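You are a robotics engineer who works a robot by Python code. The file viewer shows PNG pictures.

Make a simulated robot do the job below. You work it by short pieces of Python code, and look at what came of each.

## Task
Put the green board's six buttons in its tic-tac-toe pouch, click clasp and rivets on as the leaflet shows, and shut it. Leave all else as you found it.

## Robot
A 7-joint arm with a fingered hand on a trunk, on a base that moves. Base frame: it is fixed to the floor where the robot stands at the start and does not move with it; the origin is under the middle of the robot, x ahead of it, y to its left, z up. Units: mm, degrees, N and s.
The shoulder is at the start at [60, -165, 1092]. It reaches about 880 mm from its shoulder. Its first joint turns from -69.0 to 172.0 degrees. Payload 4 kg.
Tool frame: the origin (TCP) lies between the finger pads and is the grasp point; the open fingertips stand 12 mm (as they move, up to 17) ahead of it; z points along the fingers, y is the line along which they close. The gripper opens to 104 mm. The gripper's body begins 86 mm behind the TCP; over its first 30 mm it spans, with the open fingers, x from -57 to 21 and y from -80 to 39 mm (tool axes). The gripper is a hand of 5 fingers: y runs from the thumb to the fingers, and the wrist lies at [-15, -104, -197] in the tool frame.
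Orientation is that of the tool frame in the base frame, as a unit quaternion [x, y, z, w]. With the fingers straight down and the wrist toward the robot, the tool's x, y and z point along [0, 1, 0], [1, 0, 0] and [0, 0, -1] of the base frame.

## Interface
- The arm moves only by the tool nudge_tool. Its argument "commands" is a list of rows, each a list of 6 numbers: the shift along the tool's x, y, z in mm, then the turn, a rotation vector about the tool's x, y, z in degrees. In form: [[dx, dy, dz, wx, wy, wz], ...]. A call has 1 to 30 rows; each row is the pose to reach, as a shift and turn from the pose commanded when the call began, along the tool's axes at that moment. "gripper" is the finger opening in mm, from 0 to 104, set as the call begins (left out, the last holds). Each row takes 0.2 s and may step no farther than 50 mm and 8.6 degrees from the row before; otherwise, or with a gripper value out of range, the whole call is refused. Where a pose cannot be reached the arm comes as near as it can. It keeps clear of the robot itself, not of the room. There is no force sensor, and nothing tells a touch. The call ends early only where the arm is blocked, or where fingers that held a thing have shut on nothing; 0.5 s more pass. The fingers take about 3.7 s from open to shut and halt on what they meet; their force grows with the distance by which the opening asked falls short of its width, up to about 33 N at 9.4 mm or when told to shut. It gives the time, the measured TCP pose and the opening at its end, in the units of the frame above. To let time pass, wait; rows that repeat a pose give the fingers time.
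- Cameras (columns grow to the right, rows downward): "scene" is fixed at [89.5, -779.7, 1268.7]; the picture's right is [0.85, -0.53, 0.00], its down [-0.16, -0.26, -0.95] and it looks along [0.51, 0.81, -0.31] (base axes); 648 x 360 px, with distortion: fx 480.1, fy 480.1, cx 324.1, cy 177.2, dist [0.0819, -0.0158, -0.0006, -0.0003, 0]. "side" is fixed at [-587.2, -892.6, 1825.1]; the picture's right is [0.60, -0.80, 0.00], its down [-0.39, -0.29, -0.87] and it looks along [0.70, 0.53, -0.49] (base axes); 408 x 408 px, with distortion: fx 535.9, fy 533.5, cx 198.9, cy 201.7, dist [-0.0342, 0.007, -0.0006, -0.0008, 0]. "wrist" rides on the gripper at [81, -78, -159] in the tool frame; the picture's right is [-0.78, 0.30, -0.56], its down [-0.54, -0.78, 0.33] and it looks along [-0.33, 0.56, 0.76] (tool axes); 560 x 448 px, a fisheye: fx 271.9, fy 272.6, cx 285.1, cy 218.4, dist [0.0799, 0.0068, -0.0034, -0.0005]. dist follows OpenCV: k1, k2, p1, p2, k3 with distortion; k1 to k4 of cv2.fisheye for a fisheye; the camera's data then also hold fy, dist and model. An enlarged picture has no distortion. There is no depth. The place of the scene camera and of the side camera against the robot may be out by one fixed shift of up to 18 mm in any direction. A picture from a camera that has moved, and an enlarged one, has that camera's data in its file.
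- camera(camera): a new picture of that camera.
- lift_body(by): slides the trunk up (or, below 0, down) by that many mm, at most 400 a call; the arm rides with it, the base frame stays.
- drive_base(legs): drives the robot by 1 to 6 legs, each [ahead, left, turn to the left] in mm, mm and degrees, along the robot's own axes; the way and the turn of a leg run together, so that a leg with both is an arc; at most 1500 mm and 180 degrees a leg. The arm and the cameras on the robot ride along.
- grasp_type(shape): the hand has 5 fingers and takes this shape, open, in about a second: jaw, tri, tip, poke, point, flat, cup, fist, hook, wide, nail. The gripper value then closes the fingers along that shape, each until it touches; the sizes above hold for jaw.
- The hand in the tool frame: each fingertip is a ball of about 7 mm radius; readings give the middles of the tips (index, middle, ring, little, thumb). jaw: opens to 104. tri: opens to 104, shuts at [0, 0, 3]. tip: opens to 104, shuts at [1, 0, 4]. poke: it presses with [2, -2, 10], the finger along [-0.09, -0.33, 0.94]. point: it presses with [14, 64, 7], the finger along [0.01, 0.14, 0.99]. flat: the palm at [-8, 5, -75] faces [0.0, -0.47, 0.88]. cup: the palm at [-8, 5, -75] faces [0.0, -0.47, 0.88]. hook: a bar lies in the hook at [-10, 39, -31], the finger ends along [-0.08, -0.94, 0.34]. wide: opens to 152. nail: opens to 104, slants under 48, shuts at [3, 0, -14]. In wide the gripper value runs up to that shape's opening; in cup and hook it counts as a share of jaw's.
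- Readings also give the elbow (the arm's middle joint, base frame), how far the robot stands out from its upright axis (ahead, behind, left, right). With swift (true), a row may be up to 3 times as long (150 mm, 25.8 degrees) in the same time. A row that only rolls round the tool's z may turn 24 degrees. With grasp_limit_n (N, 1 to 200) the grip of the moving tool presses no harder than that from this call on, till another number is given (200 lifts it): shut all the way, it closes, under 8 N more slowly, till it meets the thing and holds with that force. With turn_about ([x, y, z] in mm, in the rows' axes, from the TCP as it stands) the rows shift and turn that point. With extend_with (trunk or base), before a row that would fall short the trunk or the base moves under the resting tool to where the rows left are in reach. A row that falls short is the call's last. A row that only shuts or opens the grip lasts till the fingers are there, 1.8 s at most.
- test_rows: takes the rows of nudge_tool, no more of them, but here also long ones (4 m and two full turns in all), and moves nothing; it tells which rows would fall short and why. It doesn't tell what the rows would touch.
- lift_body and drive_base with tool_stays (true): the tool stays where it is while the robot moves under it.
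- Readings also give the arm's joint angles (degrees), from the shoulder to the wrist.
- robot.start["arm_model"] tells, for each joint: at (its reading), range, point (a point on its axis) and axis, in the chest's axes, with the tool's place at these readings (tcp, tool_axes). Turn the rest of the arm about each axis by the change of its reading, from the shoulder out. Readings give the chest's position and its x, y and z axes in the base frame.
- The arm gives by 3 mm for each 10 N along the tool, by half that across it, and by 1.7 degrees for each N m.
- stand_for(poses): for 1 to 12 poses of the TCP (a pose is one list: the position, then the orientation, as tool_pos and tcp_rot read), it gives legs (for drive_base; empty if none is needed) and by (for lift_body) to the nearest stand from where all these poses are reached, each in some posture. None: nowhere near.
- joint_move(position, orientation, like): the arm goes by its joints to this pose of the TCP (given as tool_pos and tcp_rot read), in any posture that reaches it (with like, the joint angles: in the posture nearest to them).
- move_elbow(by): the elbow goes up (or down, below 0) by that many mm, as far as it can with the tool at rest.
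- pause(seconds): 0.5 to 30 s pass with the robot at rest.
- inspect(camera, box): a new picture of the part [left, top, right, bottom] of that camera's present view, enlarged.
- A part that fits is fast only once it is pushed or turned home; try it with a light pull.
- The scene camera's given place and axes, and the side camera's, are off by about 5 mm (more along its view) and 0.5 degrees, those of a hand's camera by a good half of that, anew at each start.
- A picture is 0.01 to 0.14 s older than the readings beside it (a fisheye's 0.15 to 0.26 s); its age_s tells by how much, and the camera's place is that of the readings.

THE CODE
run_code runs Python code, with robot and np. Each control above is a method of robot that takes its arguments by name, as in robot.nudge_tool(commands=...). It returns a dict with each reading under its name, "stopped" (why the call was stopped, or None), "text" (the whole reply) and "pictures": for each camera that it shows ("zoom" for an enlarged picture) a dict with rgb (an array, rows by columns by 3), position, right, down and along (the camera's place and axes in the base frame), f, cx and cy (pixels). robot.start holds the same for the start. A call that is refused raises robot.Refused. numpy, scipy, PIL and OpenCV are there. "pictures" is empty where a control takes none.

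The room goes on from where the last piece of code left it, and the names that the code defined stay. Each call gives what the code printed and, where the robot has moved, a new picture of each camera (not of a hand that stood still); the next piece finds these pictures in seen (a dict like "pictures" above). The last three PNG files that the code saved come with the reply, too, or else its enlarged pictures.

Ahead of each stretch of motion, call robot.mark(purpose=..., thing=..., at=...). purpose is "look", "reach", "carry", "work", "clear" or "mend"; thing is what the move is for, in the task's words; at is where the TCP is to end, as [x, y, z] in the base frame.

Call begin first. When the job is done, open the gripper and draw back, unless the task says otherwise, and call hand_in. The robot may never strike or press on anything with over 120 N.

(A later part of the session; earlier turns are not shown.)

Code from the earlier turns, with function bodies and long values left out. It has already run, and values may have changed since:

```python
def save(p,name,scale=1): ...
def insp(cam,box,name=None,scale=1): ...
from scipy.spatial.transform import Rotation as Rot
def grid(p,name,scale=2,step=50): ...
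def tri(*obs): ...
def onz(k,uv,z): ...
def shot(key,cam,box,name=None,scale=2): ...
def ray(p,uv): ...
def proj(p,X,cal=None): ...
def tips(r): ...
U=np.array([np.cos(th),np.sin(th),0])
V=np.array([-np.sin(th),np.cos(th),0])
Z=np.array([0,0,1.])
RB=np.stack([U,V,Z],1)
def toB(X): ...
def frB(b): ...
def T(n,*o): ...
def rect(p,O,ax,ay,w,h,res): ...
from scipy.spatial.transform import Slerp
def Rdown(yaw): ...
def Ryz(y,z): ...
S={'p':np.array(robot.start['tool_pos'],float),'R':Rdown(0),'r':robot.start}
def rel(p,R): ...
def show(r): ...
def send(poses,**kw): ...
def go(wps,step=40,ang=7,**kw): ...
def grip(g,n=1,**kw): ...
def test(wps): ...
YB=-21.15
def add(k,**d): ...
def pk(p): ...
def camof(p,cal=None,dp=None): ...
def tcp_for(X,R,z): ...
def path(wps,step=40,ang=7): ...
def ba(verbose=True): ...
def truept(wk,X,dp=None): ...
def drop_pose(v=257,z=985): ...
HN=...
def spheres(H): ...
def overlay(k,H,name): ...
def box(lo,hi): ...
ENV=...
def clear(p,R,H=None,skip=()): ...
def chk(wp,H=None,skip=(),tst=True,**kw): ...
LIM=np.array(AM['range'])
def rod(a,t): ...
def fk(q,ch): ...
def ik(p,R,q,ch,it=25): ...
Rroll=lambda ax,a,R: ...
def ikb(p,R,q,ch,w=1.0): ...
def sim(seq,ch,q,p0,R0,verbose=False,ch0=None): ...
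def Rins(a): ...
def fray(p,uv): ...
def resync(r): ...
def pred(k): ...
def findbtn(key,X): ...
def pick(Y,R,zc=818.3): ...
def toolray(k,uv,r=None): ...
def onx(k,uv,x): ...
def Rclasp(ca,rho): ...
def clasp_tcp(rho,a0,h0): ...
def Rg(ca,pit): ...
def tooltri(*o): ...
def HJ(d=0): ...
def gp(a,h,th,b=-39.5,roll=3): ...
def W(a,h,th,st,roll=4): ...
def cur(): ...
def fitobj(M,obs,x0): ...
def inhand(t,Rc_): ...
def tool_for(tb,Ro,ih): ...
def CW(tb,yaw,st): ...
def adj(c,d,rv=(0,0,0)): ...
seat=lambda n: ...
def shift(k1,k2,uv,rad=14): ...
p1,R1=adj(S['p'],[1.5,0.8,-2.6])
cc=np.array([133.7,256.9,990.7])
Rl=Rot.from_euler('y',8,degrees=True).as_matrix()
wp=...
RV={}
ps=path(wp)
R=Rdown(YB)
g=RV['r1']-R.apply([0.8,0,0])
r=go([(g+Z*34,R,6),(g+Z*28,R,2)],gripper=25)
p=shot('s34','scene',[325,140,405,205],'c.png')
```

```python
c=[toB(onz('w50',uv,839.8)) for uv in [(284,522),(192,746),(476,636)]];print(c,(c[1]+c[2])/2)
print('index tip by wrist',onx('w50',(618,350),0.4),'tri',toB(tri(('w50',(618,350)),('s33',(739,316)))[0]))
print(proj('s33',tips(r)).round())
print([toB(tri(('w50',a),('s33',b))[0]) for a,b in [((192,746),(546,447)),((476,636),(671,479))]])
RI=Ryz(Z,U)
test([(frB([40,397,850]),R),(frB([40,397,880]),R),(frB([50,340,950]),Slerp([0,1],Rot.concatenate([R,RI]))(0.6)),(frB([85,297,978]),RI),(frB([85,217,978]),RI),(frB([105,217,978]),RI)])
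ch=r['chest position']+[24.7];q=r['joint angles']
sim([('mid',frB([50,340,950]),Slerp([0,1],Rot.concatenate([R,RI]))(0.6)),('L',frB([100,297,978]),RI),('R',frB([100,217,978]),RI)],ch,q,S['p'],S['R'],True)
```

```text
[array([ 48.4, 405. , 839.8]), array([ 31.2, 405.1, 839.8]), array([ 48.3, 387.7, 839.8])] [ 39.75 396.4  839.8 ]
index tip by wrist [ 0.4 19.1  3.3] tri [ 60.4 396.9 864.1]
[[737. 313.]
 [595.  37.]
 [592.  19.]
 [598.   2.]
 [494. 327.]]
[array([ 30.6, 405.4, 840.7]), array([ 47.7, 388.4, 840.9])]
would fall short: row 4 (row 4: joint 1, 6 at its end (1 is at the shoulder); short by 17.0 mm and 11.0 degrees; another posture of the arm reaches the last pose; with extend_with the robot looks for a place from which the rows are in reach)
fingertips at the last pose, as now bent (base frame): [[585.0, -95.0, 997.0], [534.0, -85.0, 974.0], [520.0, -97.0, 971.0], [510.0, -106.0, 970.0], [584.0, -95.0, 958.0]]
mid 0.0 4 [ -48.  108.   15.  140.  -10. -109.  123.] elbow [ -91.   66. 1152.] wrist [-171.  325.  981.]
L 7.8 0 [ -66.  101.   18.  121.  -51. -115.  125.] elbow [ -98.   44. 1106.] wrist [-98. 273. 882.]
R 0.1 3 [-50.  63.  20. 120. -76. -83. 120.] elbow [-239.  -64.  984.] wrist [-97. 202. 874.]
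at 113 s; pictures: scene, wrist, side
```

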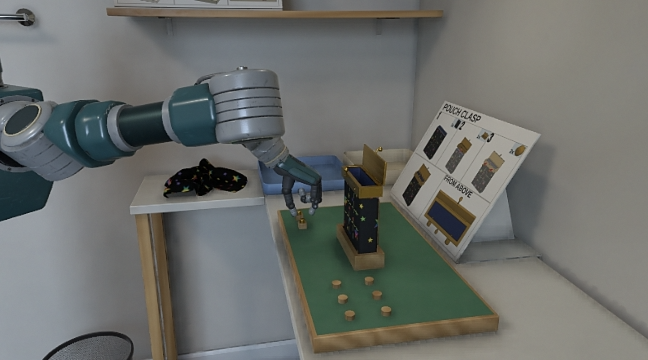

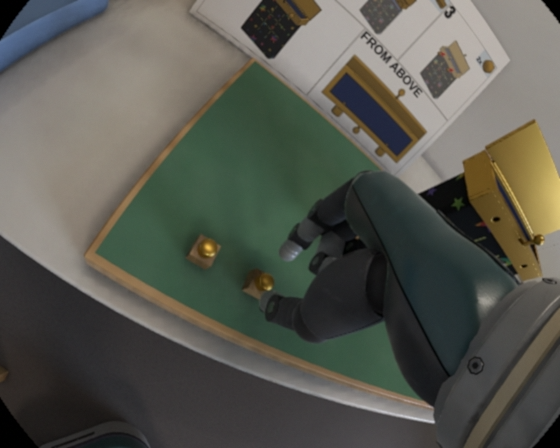

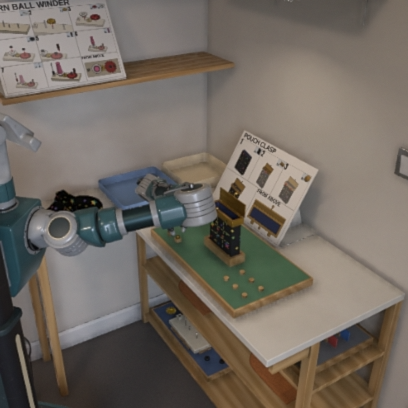

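```python
def tq(wps):
    t=robot.test_rows(commands=[[float(x) for x in rel(w[0],w[1])] for w in wps])['text'];return t.split('fingertips')[0].strip()[:150]
for a in [90,110,130,150,165,180]:
    RI=Rins(a)
    for hv in [297,217]:
        for nm,mid in [('direct',[(frB([45,(397+hv)/2,950]),Slerp([0,1],Rot.concatenate([R,RI]))(0.4))]),('via',[(frB([35,300,940]),Rroll(V,-10,Rdown(5))),(frB([55,min(hv,265),970]),Slerp([0,1],Rot.concatenate([Rdown(20),RI]))(0.55))])]:
            w=[(frB([40,397,880]),R)]+mid+[(frB([85,hv,978]),RI),(frB([108,hv,978]),RI)]
            s=sim([('',*x) for x in w],ch,q,S['p'],S['R'])
            print(a,hv,nm,tq(w),[x[2] for x in s])
```

```text
90 297 direct every row is in reach [22, 6, 3, 14]
90 297 via every row is in reach [22, 12, 4, 4, 14]
90 217 direct every row is in reach [22, 4, 1, 17]
90 217 via every row is in reach [22, 12, 6, 6, 17]
110 297 direct every row is in reach [22, 5, 3, 17]
110 297 via every row is in reach [22, 12, 3, 4, 17]
110 217 direct every row is in reach [22, 2, 0, 20]
110 217 via every row is in reach [22, 12, 5, 6, 20]
130 297 direct every row is in reach [22, 4, 2, 20]
130 297 via every row is in reach [22, 12, 2, 4, 20]
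130 217 direct every row is in reach [22, 1, 0, 22]
130 217 via every row is in reach [22, 12, 4, 6, 22]
150 297 direct every row is in reach [22, 4, 3, 22]
150 297 via every row is in reach [22, 12, 2, 4, 22]
150 217 direct every row is in reach [22, 1, 0, 21]
150 217 via every row is in reach [22, 12, 3, 6, 24]
165 297 direct every row is in reach [22, 3, 3, 8]
165 297 via every row is in reach [22, 12, 2, 4, 21]
165 217 direct every row is in reach [22, 1, 0, 22]
165 217 via every row is in reach [22, 12, 3, 6, 25]
180 297 direct would fall short: row 3, 4 (row 3: joint 1, 6 at its end (1 is at the shoulder); short by 8.0 mm and 8.0 degrees; another posture of the arm reaches t [22, 3, 0, 0]
180 297 via every row is in reach [22, 12, 2, 5, 13]
180 217 direct every row is in reach [22, 1, 0, 23]
180 217 via every row is in reach [22, 12, 3, 6, 22]
at 113 s; pictures: scene, wrist, side
```

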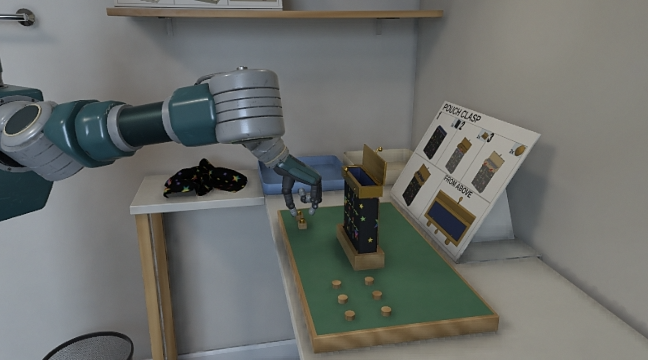

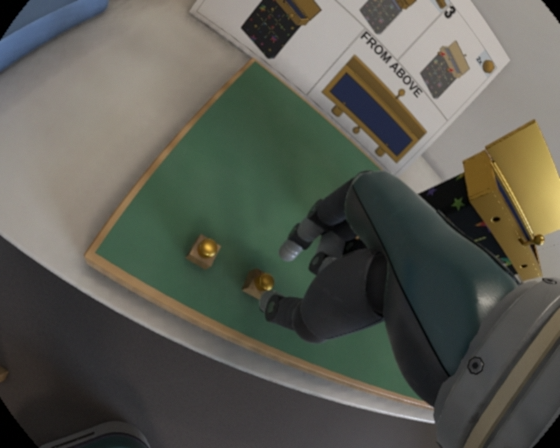

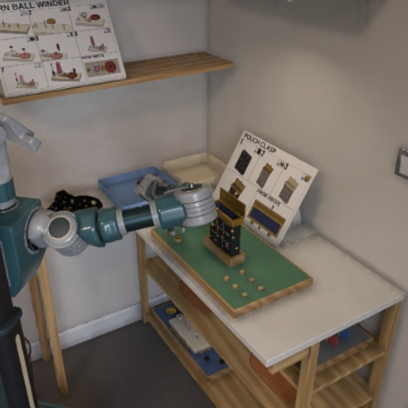

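```python
g=S['p']+RB@np.array([-1.0,-0.4,-18.5])
r=go([(g+Z*5,R,8),(g,R,2.5)])
print(toB(tips(r))[[0,4]])
p=shot('s35','scene',[275,190,335,240],'c.png',1)
r=grip(0,1,grasp_limit_n=12)
print(toB(tips(r))[[0,4]])
p=shot('s35','scene',[275,190,335,240],'a.png');p['r']=r
p=shot('w51','wrist',[235,220,330,320],'b.png');p['r']=r
```

```text
t 114.2 stopped None pos [585.0, 96.6, 849.6] B [ 39.1 395.8 849.6] err [-0.2 -0.8 -0.4] rot err [-0.16  0.03  0.12] grip 22.3
 tips [[0.4, 18.6, 4.1], [-9.0, -4.3, -47.0], [-25.0, -7.1, -55.8], [-36.7, -7.9, -62.6], [0.2, -20.0, 3.2]] 
 q [-49.2, 111.7, 33.4, 121.0, 54.0, -73.0, 104.3] elbow [357.1, -148.5, 1171.2] chest [3.6, 210.3, 1092.4]
[[ 57.7 396.2 845.5]
 [ 19.1 395.9 846.4]]
t 115.5 stopped None pos [584.9, 96.8, 850.0] B [ 39.  395.9 850. ] err [-0.3 -0.6 -0. ] rot err [-0.16  0.03  0.12] grip 7.6
 tips [[1.0, 11.0, 3.4], [-8.6, -2.4, -50.8], [-25.0, -7.0, -59.5], [-35.9, -8.1, -64.8], [0.5, -12.1, 3.5]] 
 q [-49.2, 111.7, 33.4, 121.0, 54.0, -73.0, 104.3] elbow [357.1, -148.5, 1171.2] chest [3.4, 210.4, 1092.4]
[[ 50.  396.9 846.6]
 [ 26.9 396.4 846.5]]
at 116 s; pictures: scene, wrist, side, c.png, a.png, b.png
```

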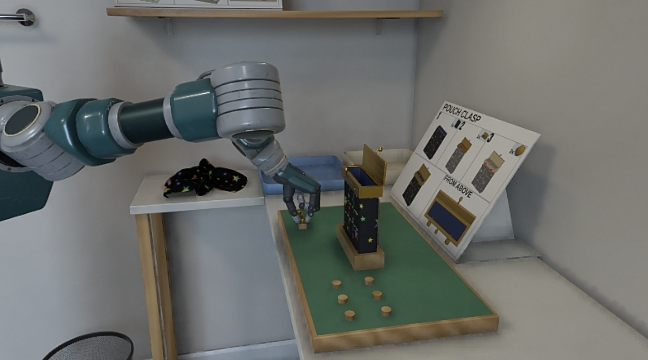

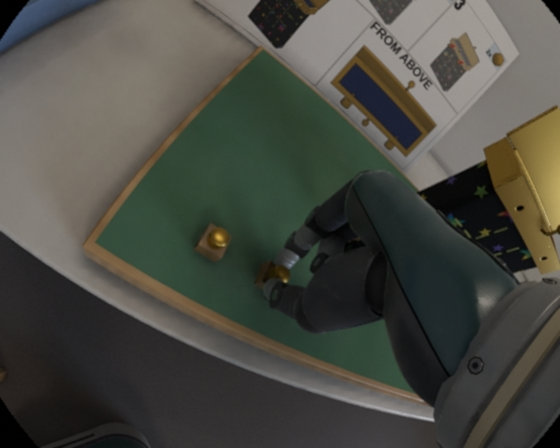

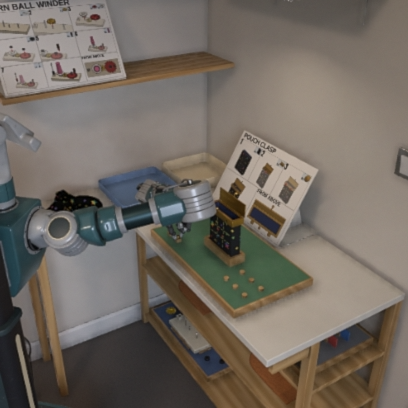

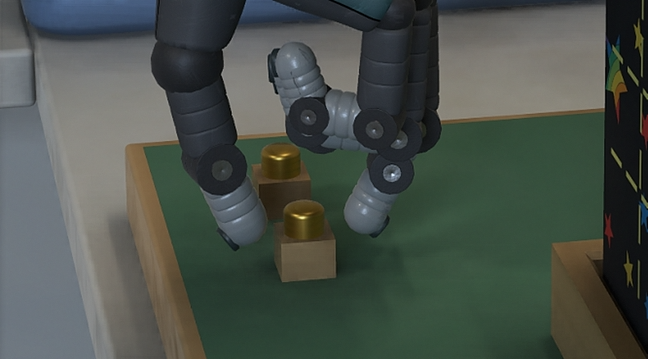

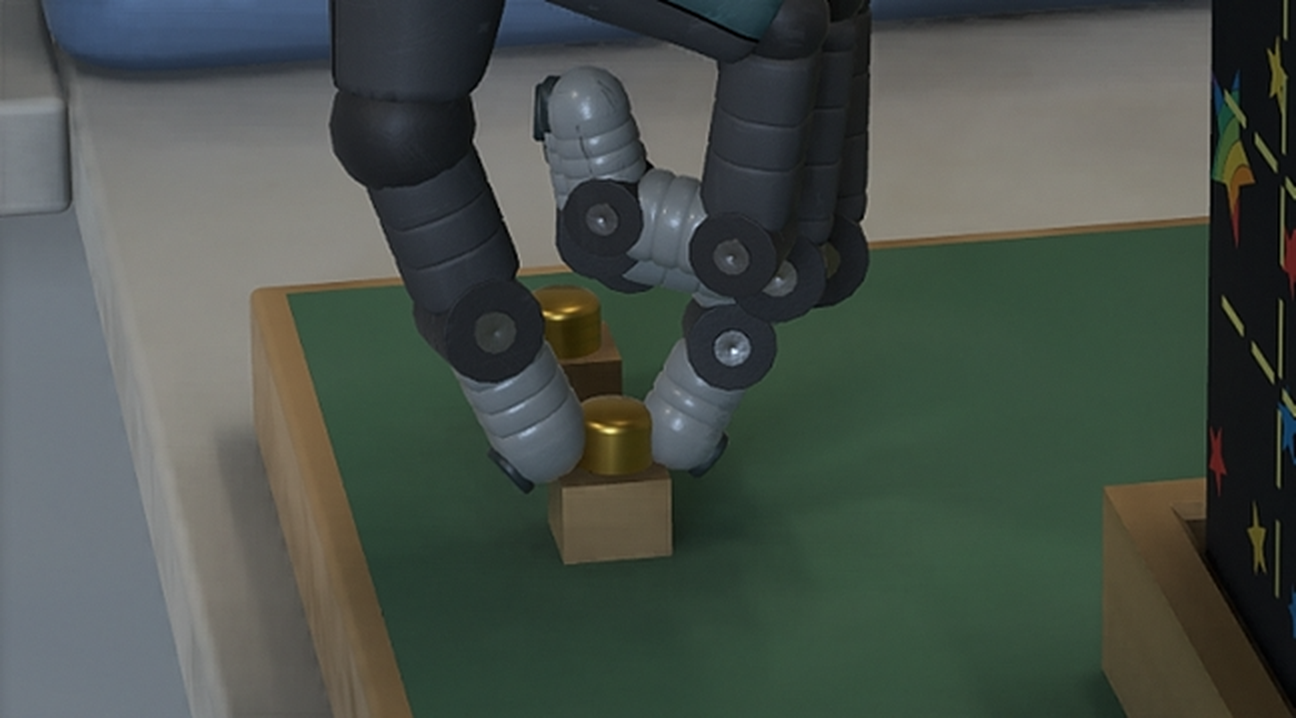

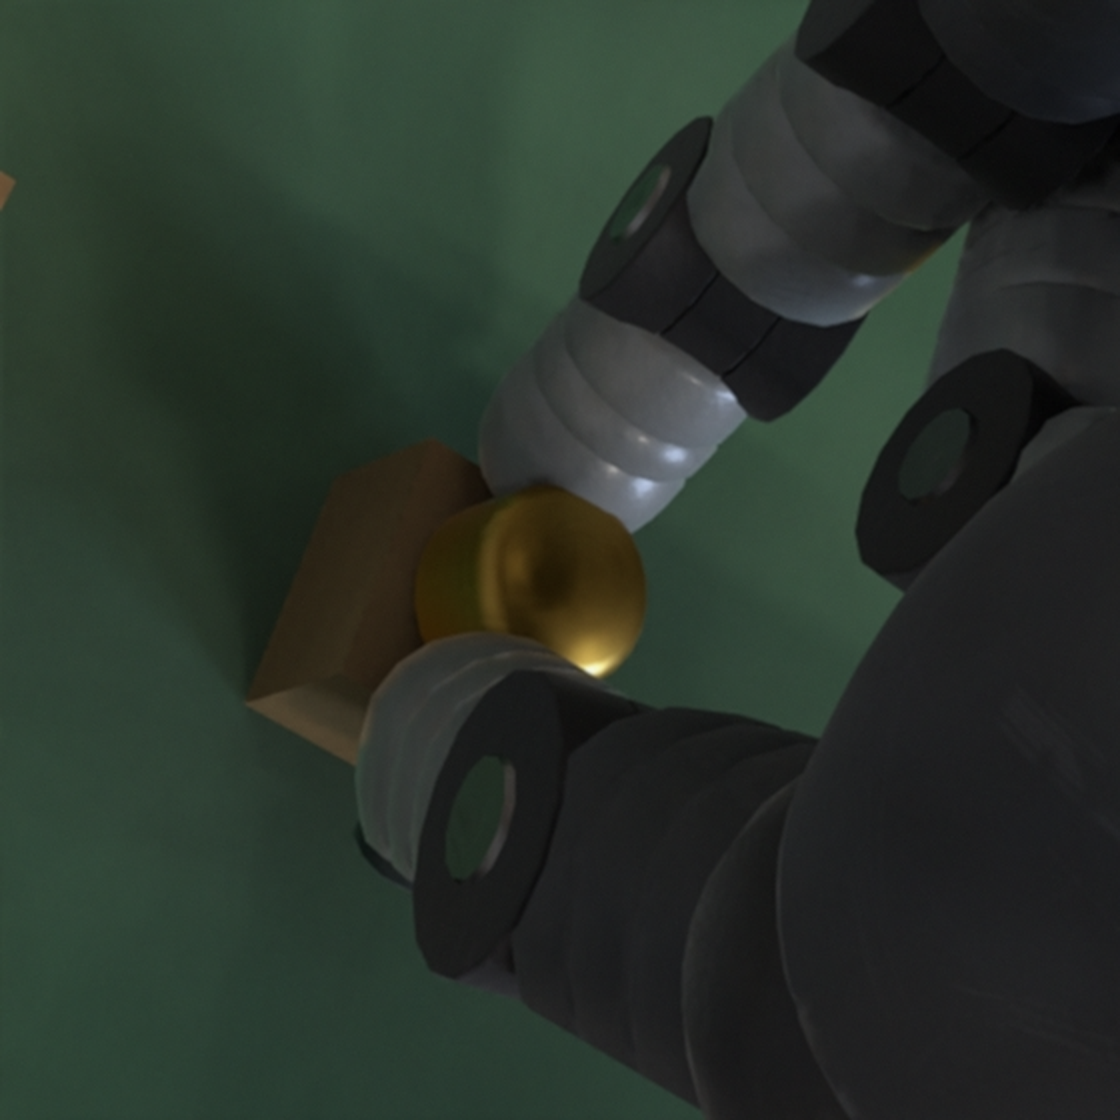

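```python
robot.mark(purpose='carry',thing='first rivet to the left hole of the clasp',at=[float(x) for x in frB([102,297,978.5])])
r=go([(S['p']+Z*13+U*0.6,R,5),(S['p']+Z*32+U*0.6,R,9)])
p=shot('s36','scene',[275,185,335,235],'a.png');p['r']=r
p=shot('w52','wrist',[250,245,305,305],'b.png');p['r']=r
```

```text
t 117.0 stopped None pos [586.2, 96.9, 881.0] B [ 40.1 396.5 881. ] err [ 0.4 -0.3 -1. ] rot err [-0.16  0.03  0.12] grip 7.9
 tips [[1.0, 11.0, 3.4], [-8.5, -1.3, -58.0], [-24.2, -4.5, -65.4], [-36.6, -5.9, -70.5], [0.7, -12.2, 3.2]] 
 q [-44.3, 110.7, 34.2, 121.4, 58.0, -75.9, 100.3] elbow [350.1, -157.9, 1175.8] chest [3.5, 210.4, 1092.4]
at 117 s; pictures: scene, wrist, side, a.png, b.png
```

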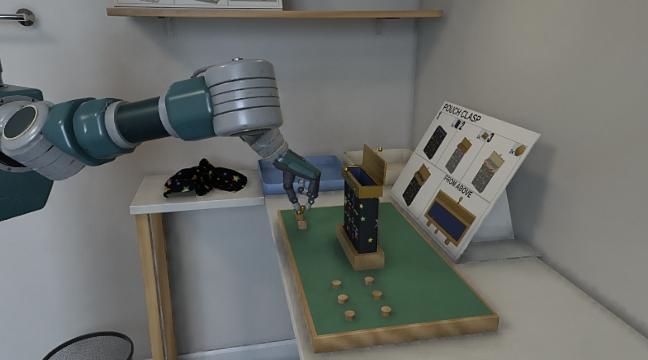

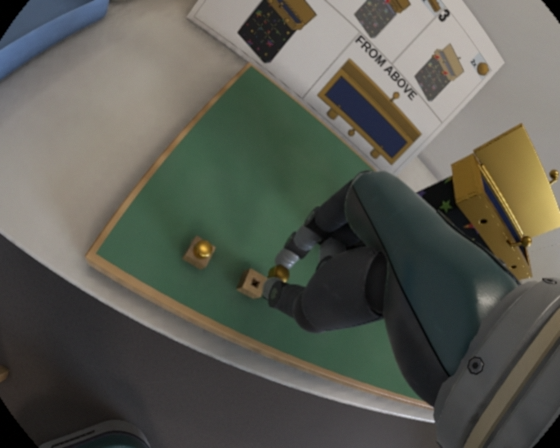

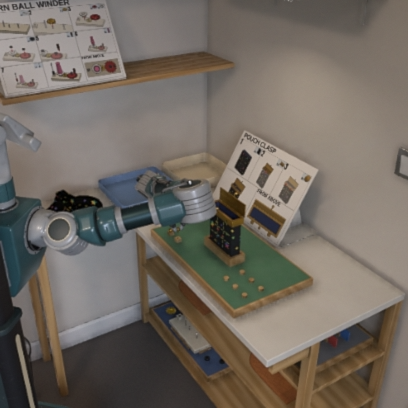

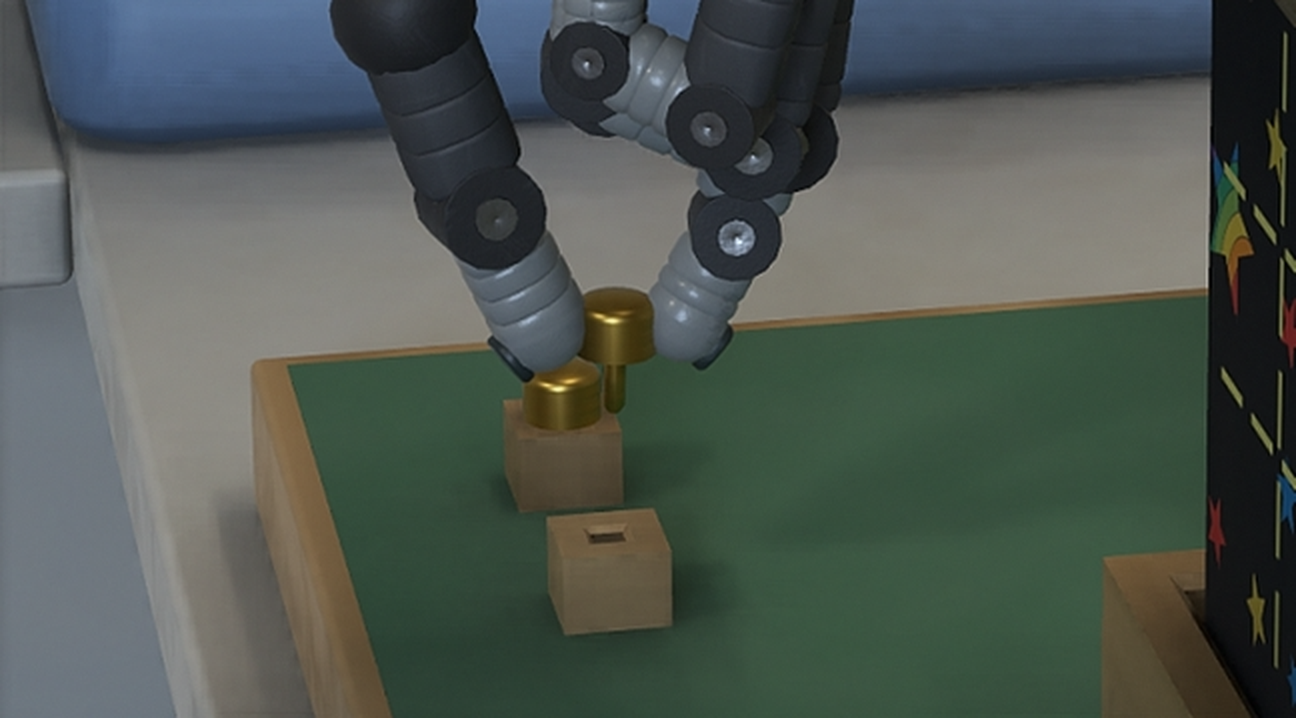

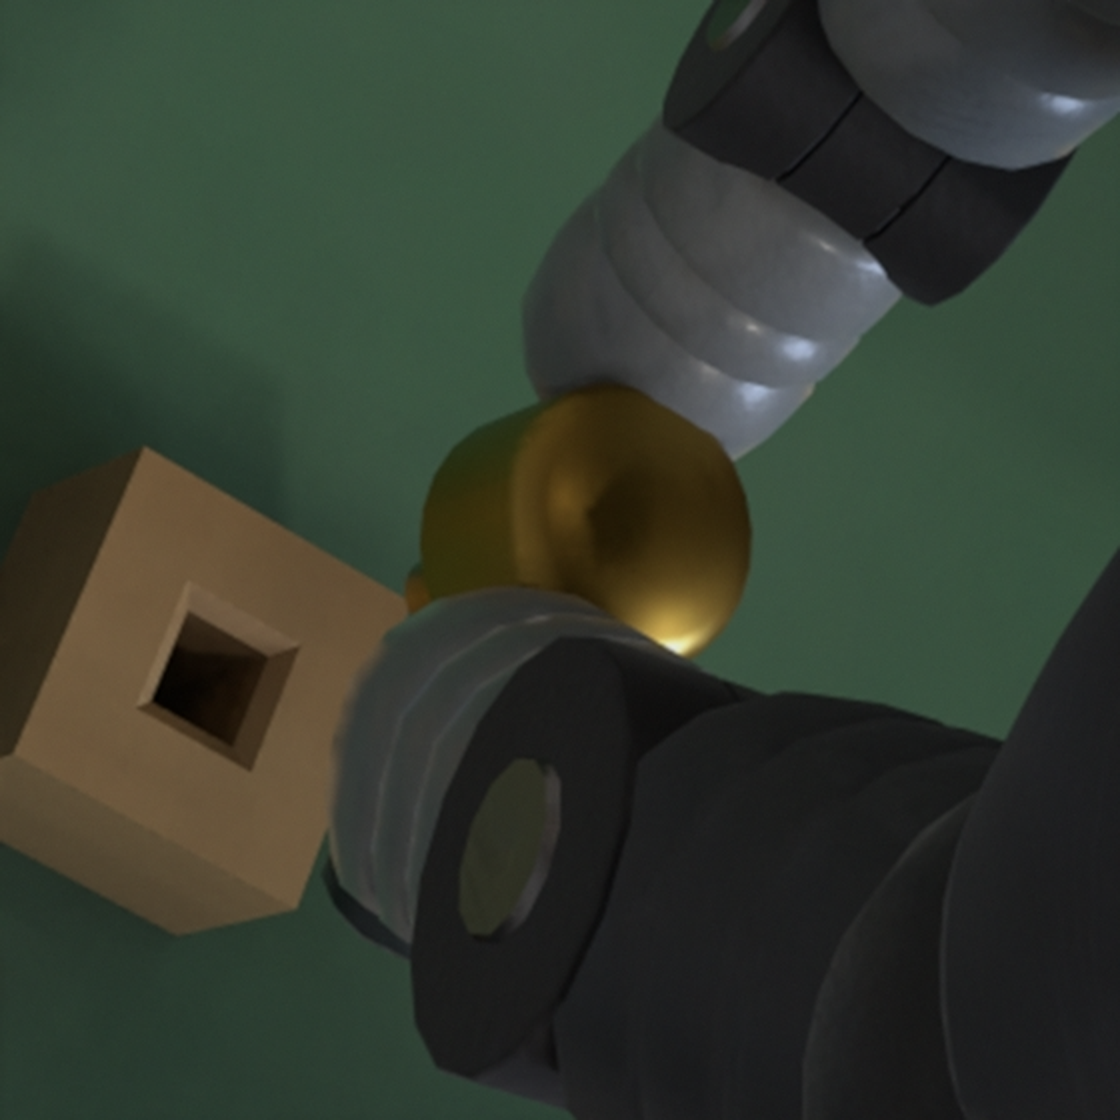

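```python
print(toB(S['p']))
print({k:v for k,v in S['r'].items() if k not in ('pictures','text')})
```

```text
[ 39.6 396.6 882. ]
{'stopped': None, 'clock': 117.0, 'tool_pos': [586.2, 96.9, 881.0], 'tcp_rot': [0.824, 0.566, -0.001, 0.001], 'grip_width': 7.9, 'shape': 'tip', 'fingertips': [[1.0, 11.0, 3.4], [-8.5, -1.3, -58.0], [-24.2, -4.5, -65.4], [-36.6, -5.9, -70.5], [0.7, -12.2, 3.2]], 'joint angles': [-44.3, 110.7, 34.2, 121.4, 58.0, -75.9, 100.3], 'elbow': [350.1, -157.9, 1175.8], "joints allow a turn about the tool's z of": [110.0, -240.0], 'trunk travel left (down, up)': [-588.0, 322.0], 'robot x, y, heading': [0.1, 211.0, 24.6], 'stands out': [526.0, 240.0, 240.0, 561.0], 'chest position': [3.5, 210.4, 1092.4], 'chest axes': [[0.9081, 0.4188, -0.0018], [-0.4188, 0.9081, 0.0035], [0.0031, -0.0025, 1.0]]}
at 117 s; pictures: none, as the robot has not moved
```

```python
from PIL import Image
RI=Rins(158)
hv=296.9
wp=[(frB([36,345,925]),Slerp([0,1],Rot.concatenate([S['R'],RI]))(0.35)),(frB([78,hv,978.4]),RI)]
chk(wp,HN,skip=('r1',))
wp2=[(frB([35,300,940]),Rroll(V,-10,Rdown(5))),(frB([55,265,970]),Slerp([0,1],Rot.concatenate([Rdown(20),RI]))(0.55)),(frB([82,hv,978.4]),RI)]
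chk(wp2,HN,skip=('r1',))
r=robot.camera(camera='scene');Image.fromarray(r['pictures']['scene']['rgb']).resize((1296,720)).save('a.png')
r=robot.camera(camera='wrist');Image.fromarray(r['pictures']['wrist']['rgb']).resize((1120,896)).save('b.png')
r=robot.camera(camera='side');Image.fromarray(r['pictures']['side']['rgb']).resize((816,816)).save('c.png')
```

```text
[ 37.8 384.4 891.7] [('clasp', (48.7, [-46.0, 24.0, -65.0])), ('pouch', (49.2, [-45.0, 25.0, -48.0]))]
[ 36.8 372.7 901. ] [('clasp', (49.3, [-29.0, 31.0, -44.0])), ('pouch', (51.1, [-29.0, 31.0, -44.0]))]
[ 36.2 361.9 909.9] [('clasp', (50.1, [-29.0, 31.0, -44.0])), ('pouch', (53.9, [-29.0, 31.0, -44.0]))]
[ 36.  352.3 918.2] [('clasp', (53.7, [-9.0, 36.0, -40.0])), ('pouch', (56.5, [5.0, 38.0, -20.0]))]
[ 36.  344.3 925.7] [('clasp', (52.3, [5.0, 38.0, -20.0])), ('pouch', (56.4, [5.0, 38.0, -20.0]))]
[ 36.7 337.1 932.8] [('clasp', (52.6, [5.0, 38.0, -20.0])), ('pouch', (57.1, [5.0, 38.0, -20.0]))]
[ 38.7 330.1 939.7] [('clasp', (53.2, [5.0, 38.0, -20.0])), ('pouch', (57.6, [5.0, 38.0, -20.0]))]
[ 41.7 323.5 946.3] [('clasp', (53.6, [5.0, 38.0, -20.0])), ('pouch', (57.8, [5.0, 38.0, -20.0]))]
[ 45.7 317.4 952.6] [('clasp', (53.7, [5.0, 38.0, -20.0])), ('pouch', (57.8, [5.0, 38.0, -20.0]))]
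[ 50.6 311.8 958.6] [('clasp', (53.7, [5.0, 38.0, -20.0])), ('pouch', (57.9, [5.0, 38.0, -20.0]))]
[ 56.4 306.8 964.2] [('clasp', (52.0, [2.0, 24.0, -14.0])), ('pouch', (55.6, [2.0, 24.0, -14.0]))]
[ 62.9 302.6 969.4] [('clasp', (48.5, [2.0, 24.0, -14.0])), ('pouch', (52.3, [2.0, 24.0, -14.0]))]
[ 70.2 299.3 974.2] [('clasp', (44.4, [2.0, 24.0, -14.0])), ('pouch', (48.5, [2.0, 24.0, -14.0]))]
[ 78.  296.9 978.4] [('clasp', (39.7, [2.0, 24.0, -14.0])), ('pouch', (41.0, [3.0, -43.0, -14.0]))]
every row is in reach

[ 37.2 366.4 899.5] [('clasp', (38.2, [-46.0, 22.0, -92.0])), ('pouch', (38.8, [-29.0, 31.0, -44.0]))]
[ 35.8 338.8 915.5] [('clasp', (33.4, [-29.0, 31.0, -44.0])), ('pouch', (36.4, [-29.0, 31.0, -44.0]))]
[ 35.2 316.2 929.1] [('ballF', (29.3, [-46.0, 24.0, -59.0])), ('clasp', (30.6, [9.0, 48.0, -40.0]))]
[ 35.  301.  939.2] [('ballF', (23.4, [-45.0, 25.0, -48.0])), ('clasp', (33.3, [-45.0, 25.0, -48.0]))]
[ 35.8 291.4 946.7] [('ballF', (27.3, [-45.0, 25.0, -48.0])), ('clasp', (38.8, [9.0, 48.0, -40.0]))]
[ 38.3 282.8 953.2] [('ballF', (32.0, [-45.0, 25.0, -48.0])), ('clasp', (42.7, [5.0, 38.0, -20.0]))]
[ 42.  275.5 958.9] [('ballF', (35.8, [-29.0, 31.0, -44.0])), ('clasp', (43.1, [5.0, 38.0, -20.0]))]
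[ 46.4 269.8 963.6] [('ballF', (39.7, [-29.0, 31.0, -44.0])), ('clasp', (43.7, [5.0, 38.0, -20.0]))]
[ 51.  266.2 967.4] [('ballF', (38.1, [5.0, 38.0, -20.0])), ('clasp', (44.7, [5.0, 38.0, -20.0]))]
[ 55.1 265.  970.1] [('ballF', (37.5, [2.0, 24.0, -14.0])), ('clasp', (46.1, [5.0, 38.0, -20.0]))]
[ 59.1 265.9 972.2] [('ballF', (36.2, [2.0, 24.0, -14.0])), ('clasp', (45.4, [2.0, 24.0, -14.0]))]
[ 63.3 268.4 974.2] [('ballF', (35.3, [2.0, 24.0, -14.0])), ('clasp', (44.2, [2.0, 24.0, -14.0]))]
[ 67.7 272.8 975.9] [('ballF', (35.1, [2.0, 24.0, -14.0])), ('clasp', (42.7, [2.0, 24.0, -14.0]))]
[ 72.3 278.9 977.2] [('ballF', (36.1, [2.0, 24.0, -14.0])), ('clasp', (40.8, [2.0, 24.0, -14.0]))]
[ 77.1 286.9 978.1] [('clasp', (38.5, [2.0, 24.0, -14.0])), ('ballF', (39.0, [2.0, 24.0, -14.0]))]
[ 82.  296.9 978.4] [('clasp', (35.8, [2.0, 24.0, -14.0])), ('pouch', (37.0, [3.0, -43.0, -14.0]))]
every row is in reach
at 117 s; pictures: scene, wrist, side, a.png, b.png, c.png
```

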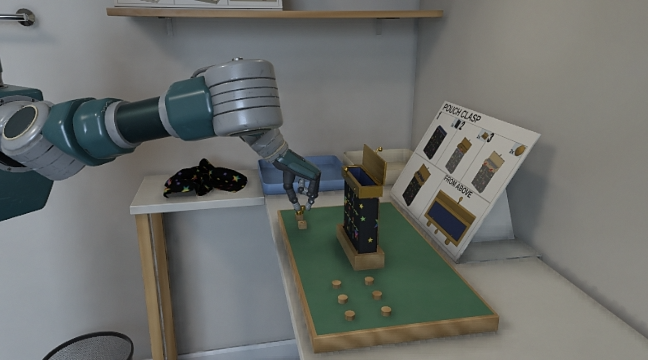

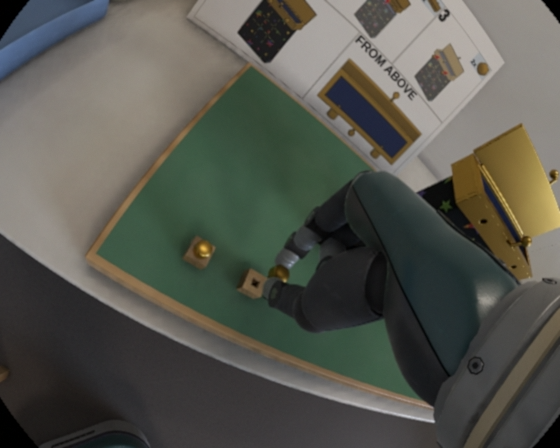

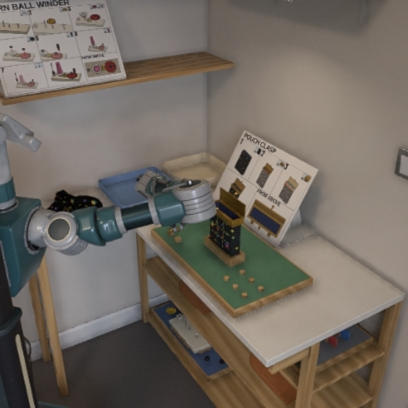

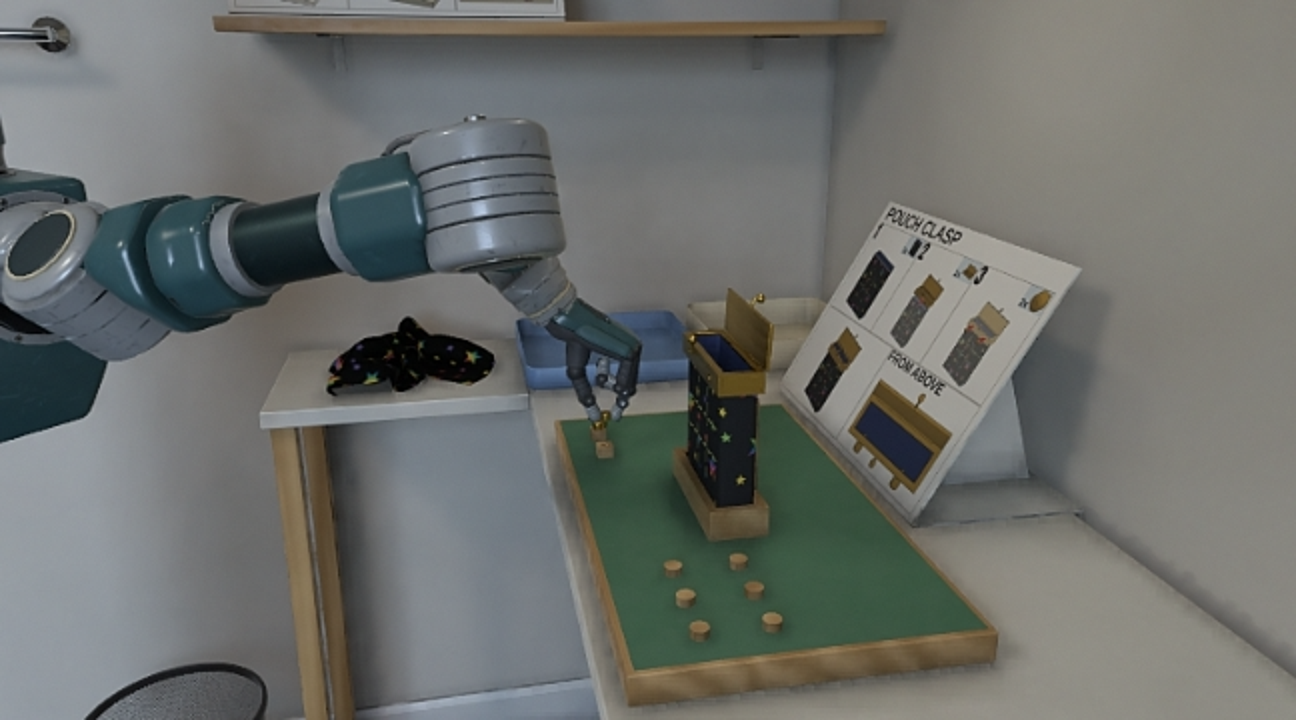

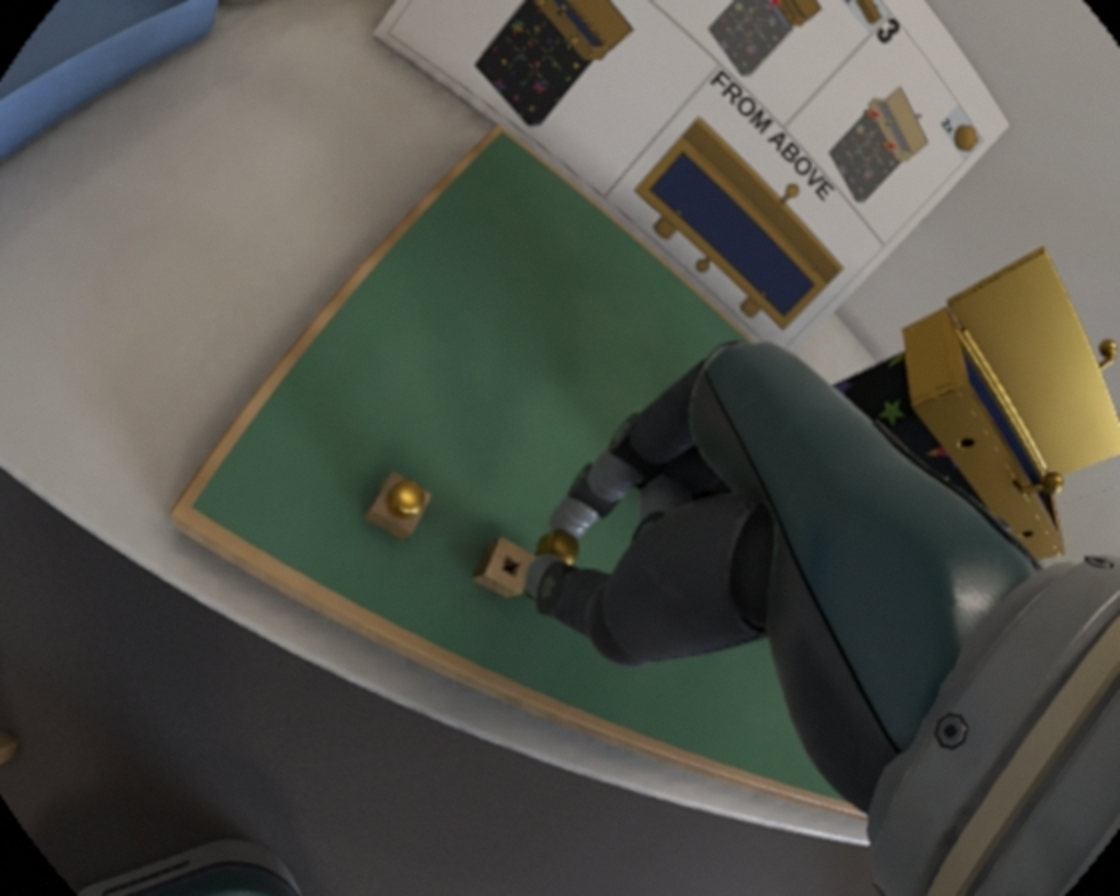

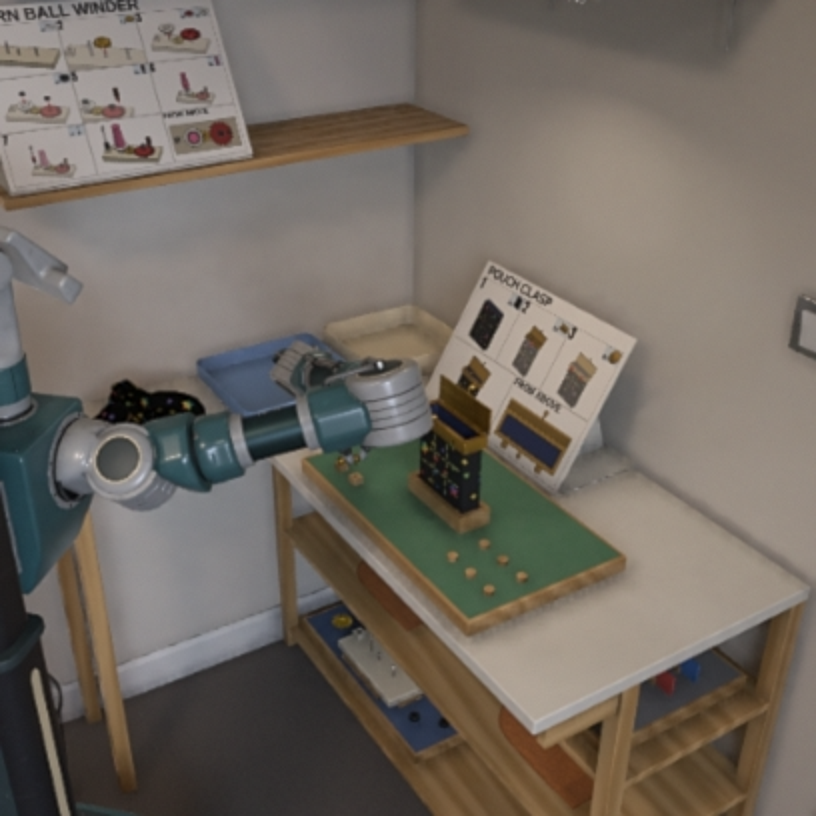

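```python
r=S['r']
ps=path(wp)
try:
    sim([(str(i),p,R) for i,(p,R) in enumerate(ps)]+[('home',frB([103,hv,978.4]),RI)],r['chest position'],np.array(r['joint angles']),S['p'],S['R'],verbose=True)
except Exception as e: print(e)
print(LIM)
```

```text
index 3 is out of bounds for axis 0 with size 3
[[ -66.  170.]
 [ -23.  147.]
 [-147.  147.]
 [   2.  144.]
 [-164.  164.]
 [-115.  115.]
 [-172.  172.]]
at 117 s; pictures: none, as the robot has not moved
```

```python
CH=lambda r:list(r['chest position'])+[r['robot x, y, heading'][2]]
_=sim([(str(i),p,R) for i,(p,R) in enumerate(ps)]+[('home',frB([103,hv,978.4]),RI)],CH(r),np.array(r['joint angles']),S['p'],S['R'],verbose=True)
for p,R in ps: print('cam',toB(p+R.apply([81,-78,-159])))
print(toB(r['chest position']),toB(r['elbow']))
```

```text
0 0.0 18 [-42. 108.  32. 126.  50. -79. 102.] elbow [ -96.   64. 1168.] wrist [ -88.  371. 1076.]
1 0.0 13 [-40. 106.  30. 131.  42. -84. 102.] elbow [-100.   52. 1160.] wrist [-108.  360. 1071.]
2 0.0 9 [-39. 103.  28. 135.  34. -87. 102.] elbow [-104.   42. 1150.] wrist [-126.  350. 1063.]
3 0.0 6 [-38. 101.  25. 138.  25. -91. 101.] elbow [-108.   32. 1139.] wrist [-142.  339. 1053.]
4 0.0 3 [-38.  99.  22. 141.  15. -94. 100.] elbow [-112.   25. 1129.] wrist [-156.  330. 1040.]
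5 0.0 2 [-38.  97.  19. 142.   5. -96.  99.] elbow [-116.   18. 1118.] wrist [-166.  321. 1026.]
6 0.0 1 [-39.  93.  16. 143.  -6. -97.  96.] elbow [-123.    8. 1103.] wrist [-173.  311. 1010.]
7 0.0 1 [-40.  89.  14. 143. -17. -97.  93.] elbow [-133.   -4. 1082.] wrist [-176.  301.  993.]
8 0.0 2 [-43.  85.  15. 142. -28. -94.  90.] elbow [-146.  -16. 1064.] wrist [-175.  291.  976.]
9 0.0 4 [-46.  82.  15. 140. -39. -92.  89.] elbow [-158.  -26. 1050.] wrist [-171.  281.  958.]
10 0.0 6 [-46.  78.  13. 138. -49. -88.  88.] elbow [-172.  -35. 1034.] wrist [-163.  271.  940.]
11 0.0 10 [-46.  75.  12. 134. -58. -84.  89.] elbow [-184.  -41. 1022.] wrist [-152.  261.  922.]
12 0.0 14 [-46.  74.  11. 130. -66. -83.  92.] elbow [-188.  -43. 1018.] wrist [-137.  252.  904.]
13 0.0 19 [-45.  75.   9. 125. -73. -84.  96.] elbow [-183.  -40. 1022.] wrist [-119.  244.  887.]
home 0.0 23 [-42.  77.   7. 121. -71. -82.  99.] elbow [-174.  -34. 1025.] wrist [-94. 244. 887.]
cam [ -58.9  466.8 1039.2]
cam [ -77.4  455.9 1035.1]
cam [ -93.7  445.2 1028.7]
cam [-107.9  435.  1020. ]
cam [-120.   425.7 1009.1]
cam [-129.1  416.7  996.6]
cam [-134.8  407.2  983. ]
cam [-137.1  397.5  968.5]
cam [-135.9  387.8  953.3]
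cam [-131.3  378.   937.7]
cam [-123.4  368.5  921.9]
cam [-112.3  359.3  906.1]
cam [-98.1 350.7 890.7]
cam [-81.  342.8 875.7]
[-544.3  292.1 1092.4] [ -88.1   73.7 1175.8]
at 117 s; pictures: none, as the robot has not moved
```

```python
SL=lambda a,b,t:Slerp([0,1],Rot.concatenate([a,b]))(t)
pH=lambda u,v,z=978.4:frB([u,v,z])-RI.apply([0.6,0,0])
wp=[(frB([56,358,930]),SL(S['R'],RI,0.42)),(pH(80,hv),RI),(pH(85,hv),RI,4)]
ps=path(wp)
_=sim([(str(i),p,R) for i,(p,R) in enumerate(ps)],CH(r),np.array(r['joint angles']),S['p'],S['R']);print(_)
print(min(clear(p,R,HN,('r1',))[0][1][0] for p,R in ps))
t=robot.test_rows(commands=[[float(x) for x in rel(*w)] for w in ps])['text'];print(t[:60])
assert 'every row is in reach' in t
robot.mark(purpose='carry',thing='first rivet to the left hole of the clasp',at=[float(x) for x in pH(101,hv)])
r=go(wp)
p=shot('s37','scene',[315,140,395,205],'a.png');p['r']=r
p=shot('w37','wrist',[235,230,315,310],'b.png');p['r']=r
p=shot('d37','side',[190,185,260,245],'c.png');p['r']=r
```

```text
[('0', 0, 19), ('1', 0, 16), ('2', 0, 13), ('3', 0, 10), ('4', 0, 8), ('5', 0, 6), ('6', 0, 5), ('7', 0, 5), ('8', 0, 5), ('9', 0, 7), ('10', 0, 9), ('11', 0, 12), ('12', 0, 16), ('13', 0, 19), ('14', 0, 20)]
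32.9
every row is in reach
fingertips at the last pose, as now be
t 120.4 stopped None pos [592.2, -14.5, 979.1] B [ 85.9 294.8 979.1] err [ 0.3 -1.8  0.5] rot err [-0.28 -0.04  0.16] grip 7.7
 tips [[1.0, 11.0, 3.4], [-8.7, -2.1, -59.4], [-25.2, -4.5, -65.1], [-36.6, -5.9, -70.5], [1.2, -10.8, 3.0]] 
 q [-46.5, 75.7, 10.5, 124.9, -72.8, -83.2, 96.2] elbow [223.3, -229.5, 1023.2] chest [1.6, 209.9, 1092.9]
at 120 s; pictures: scene, wrist, side, a.png, b.png, c.png
```

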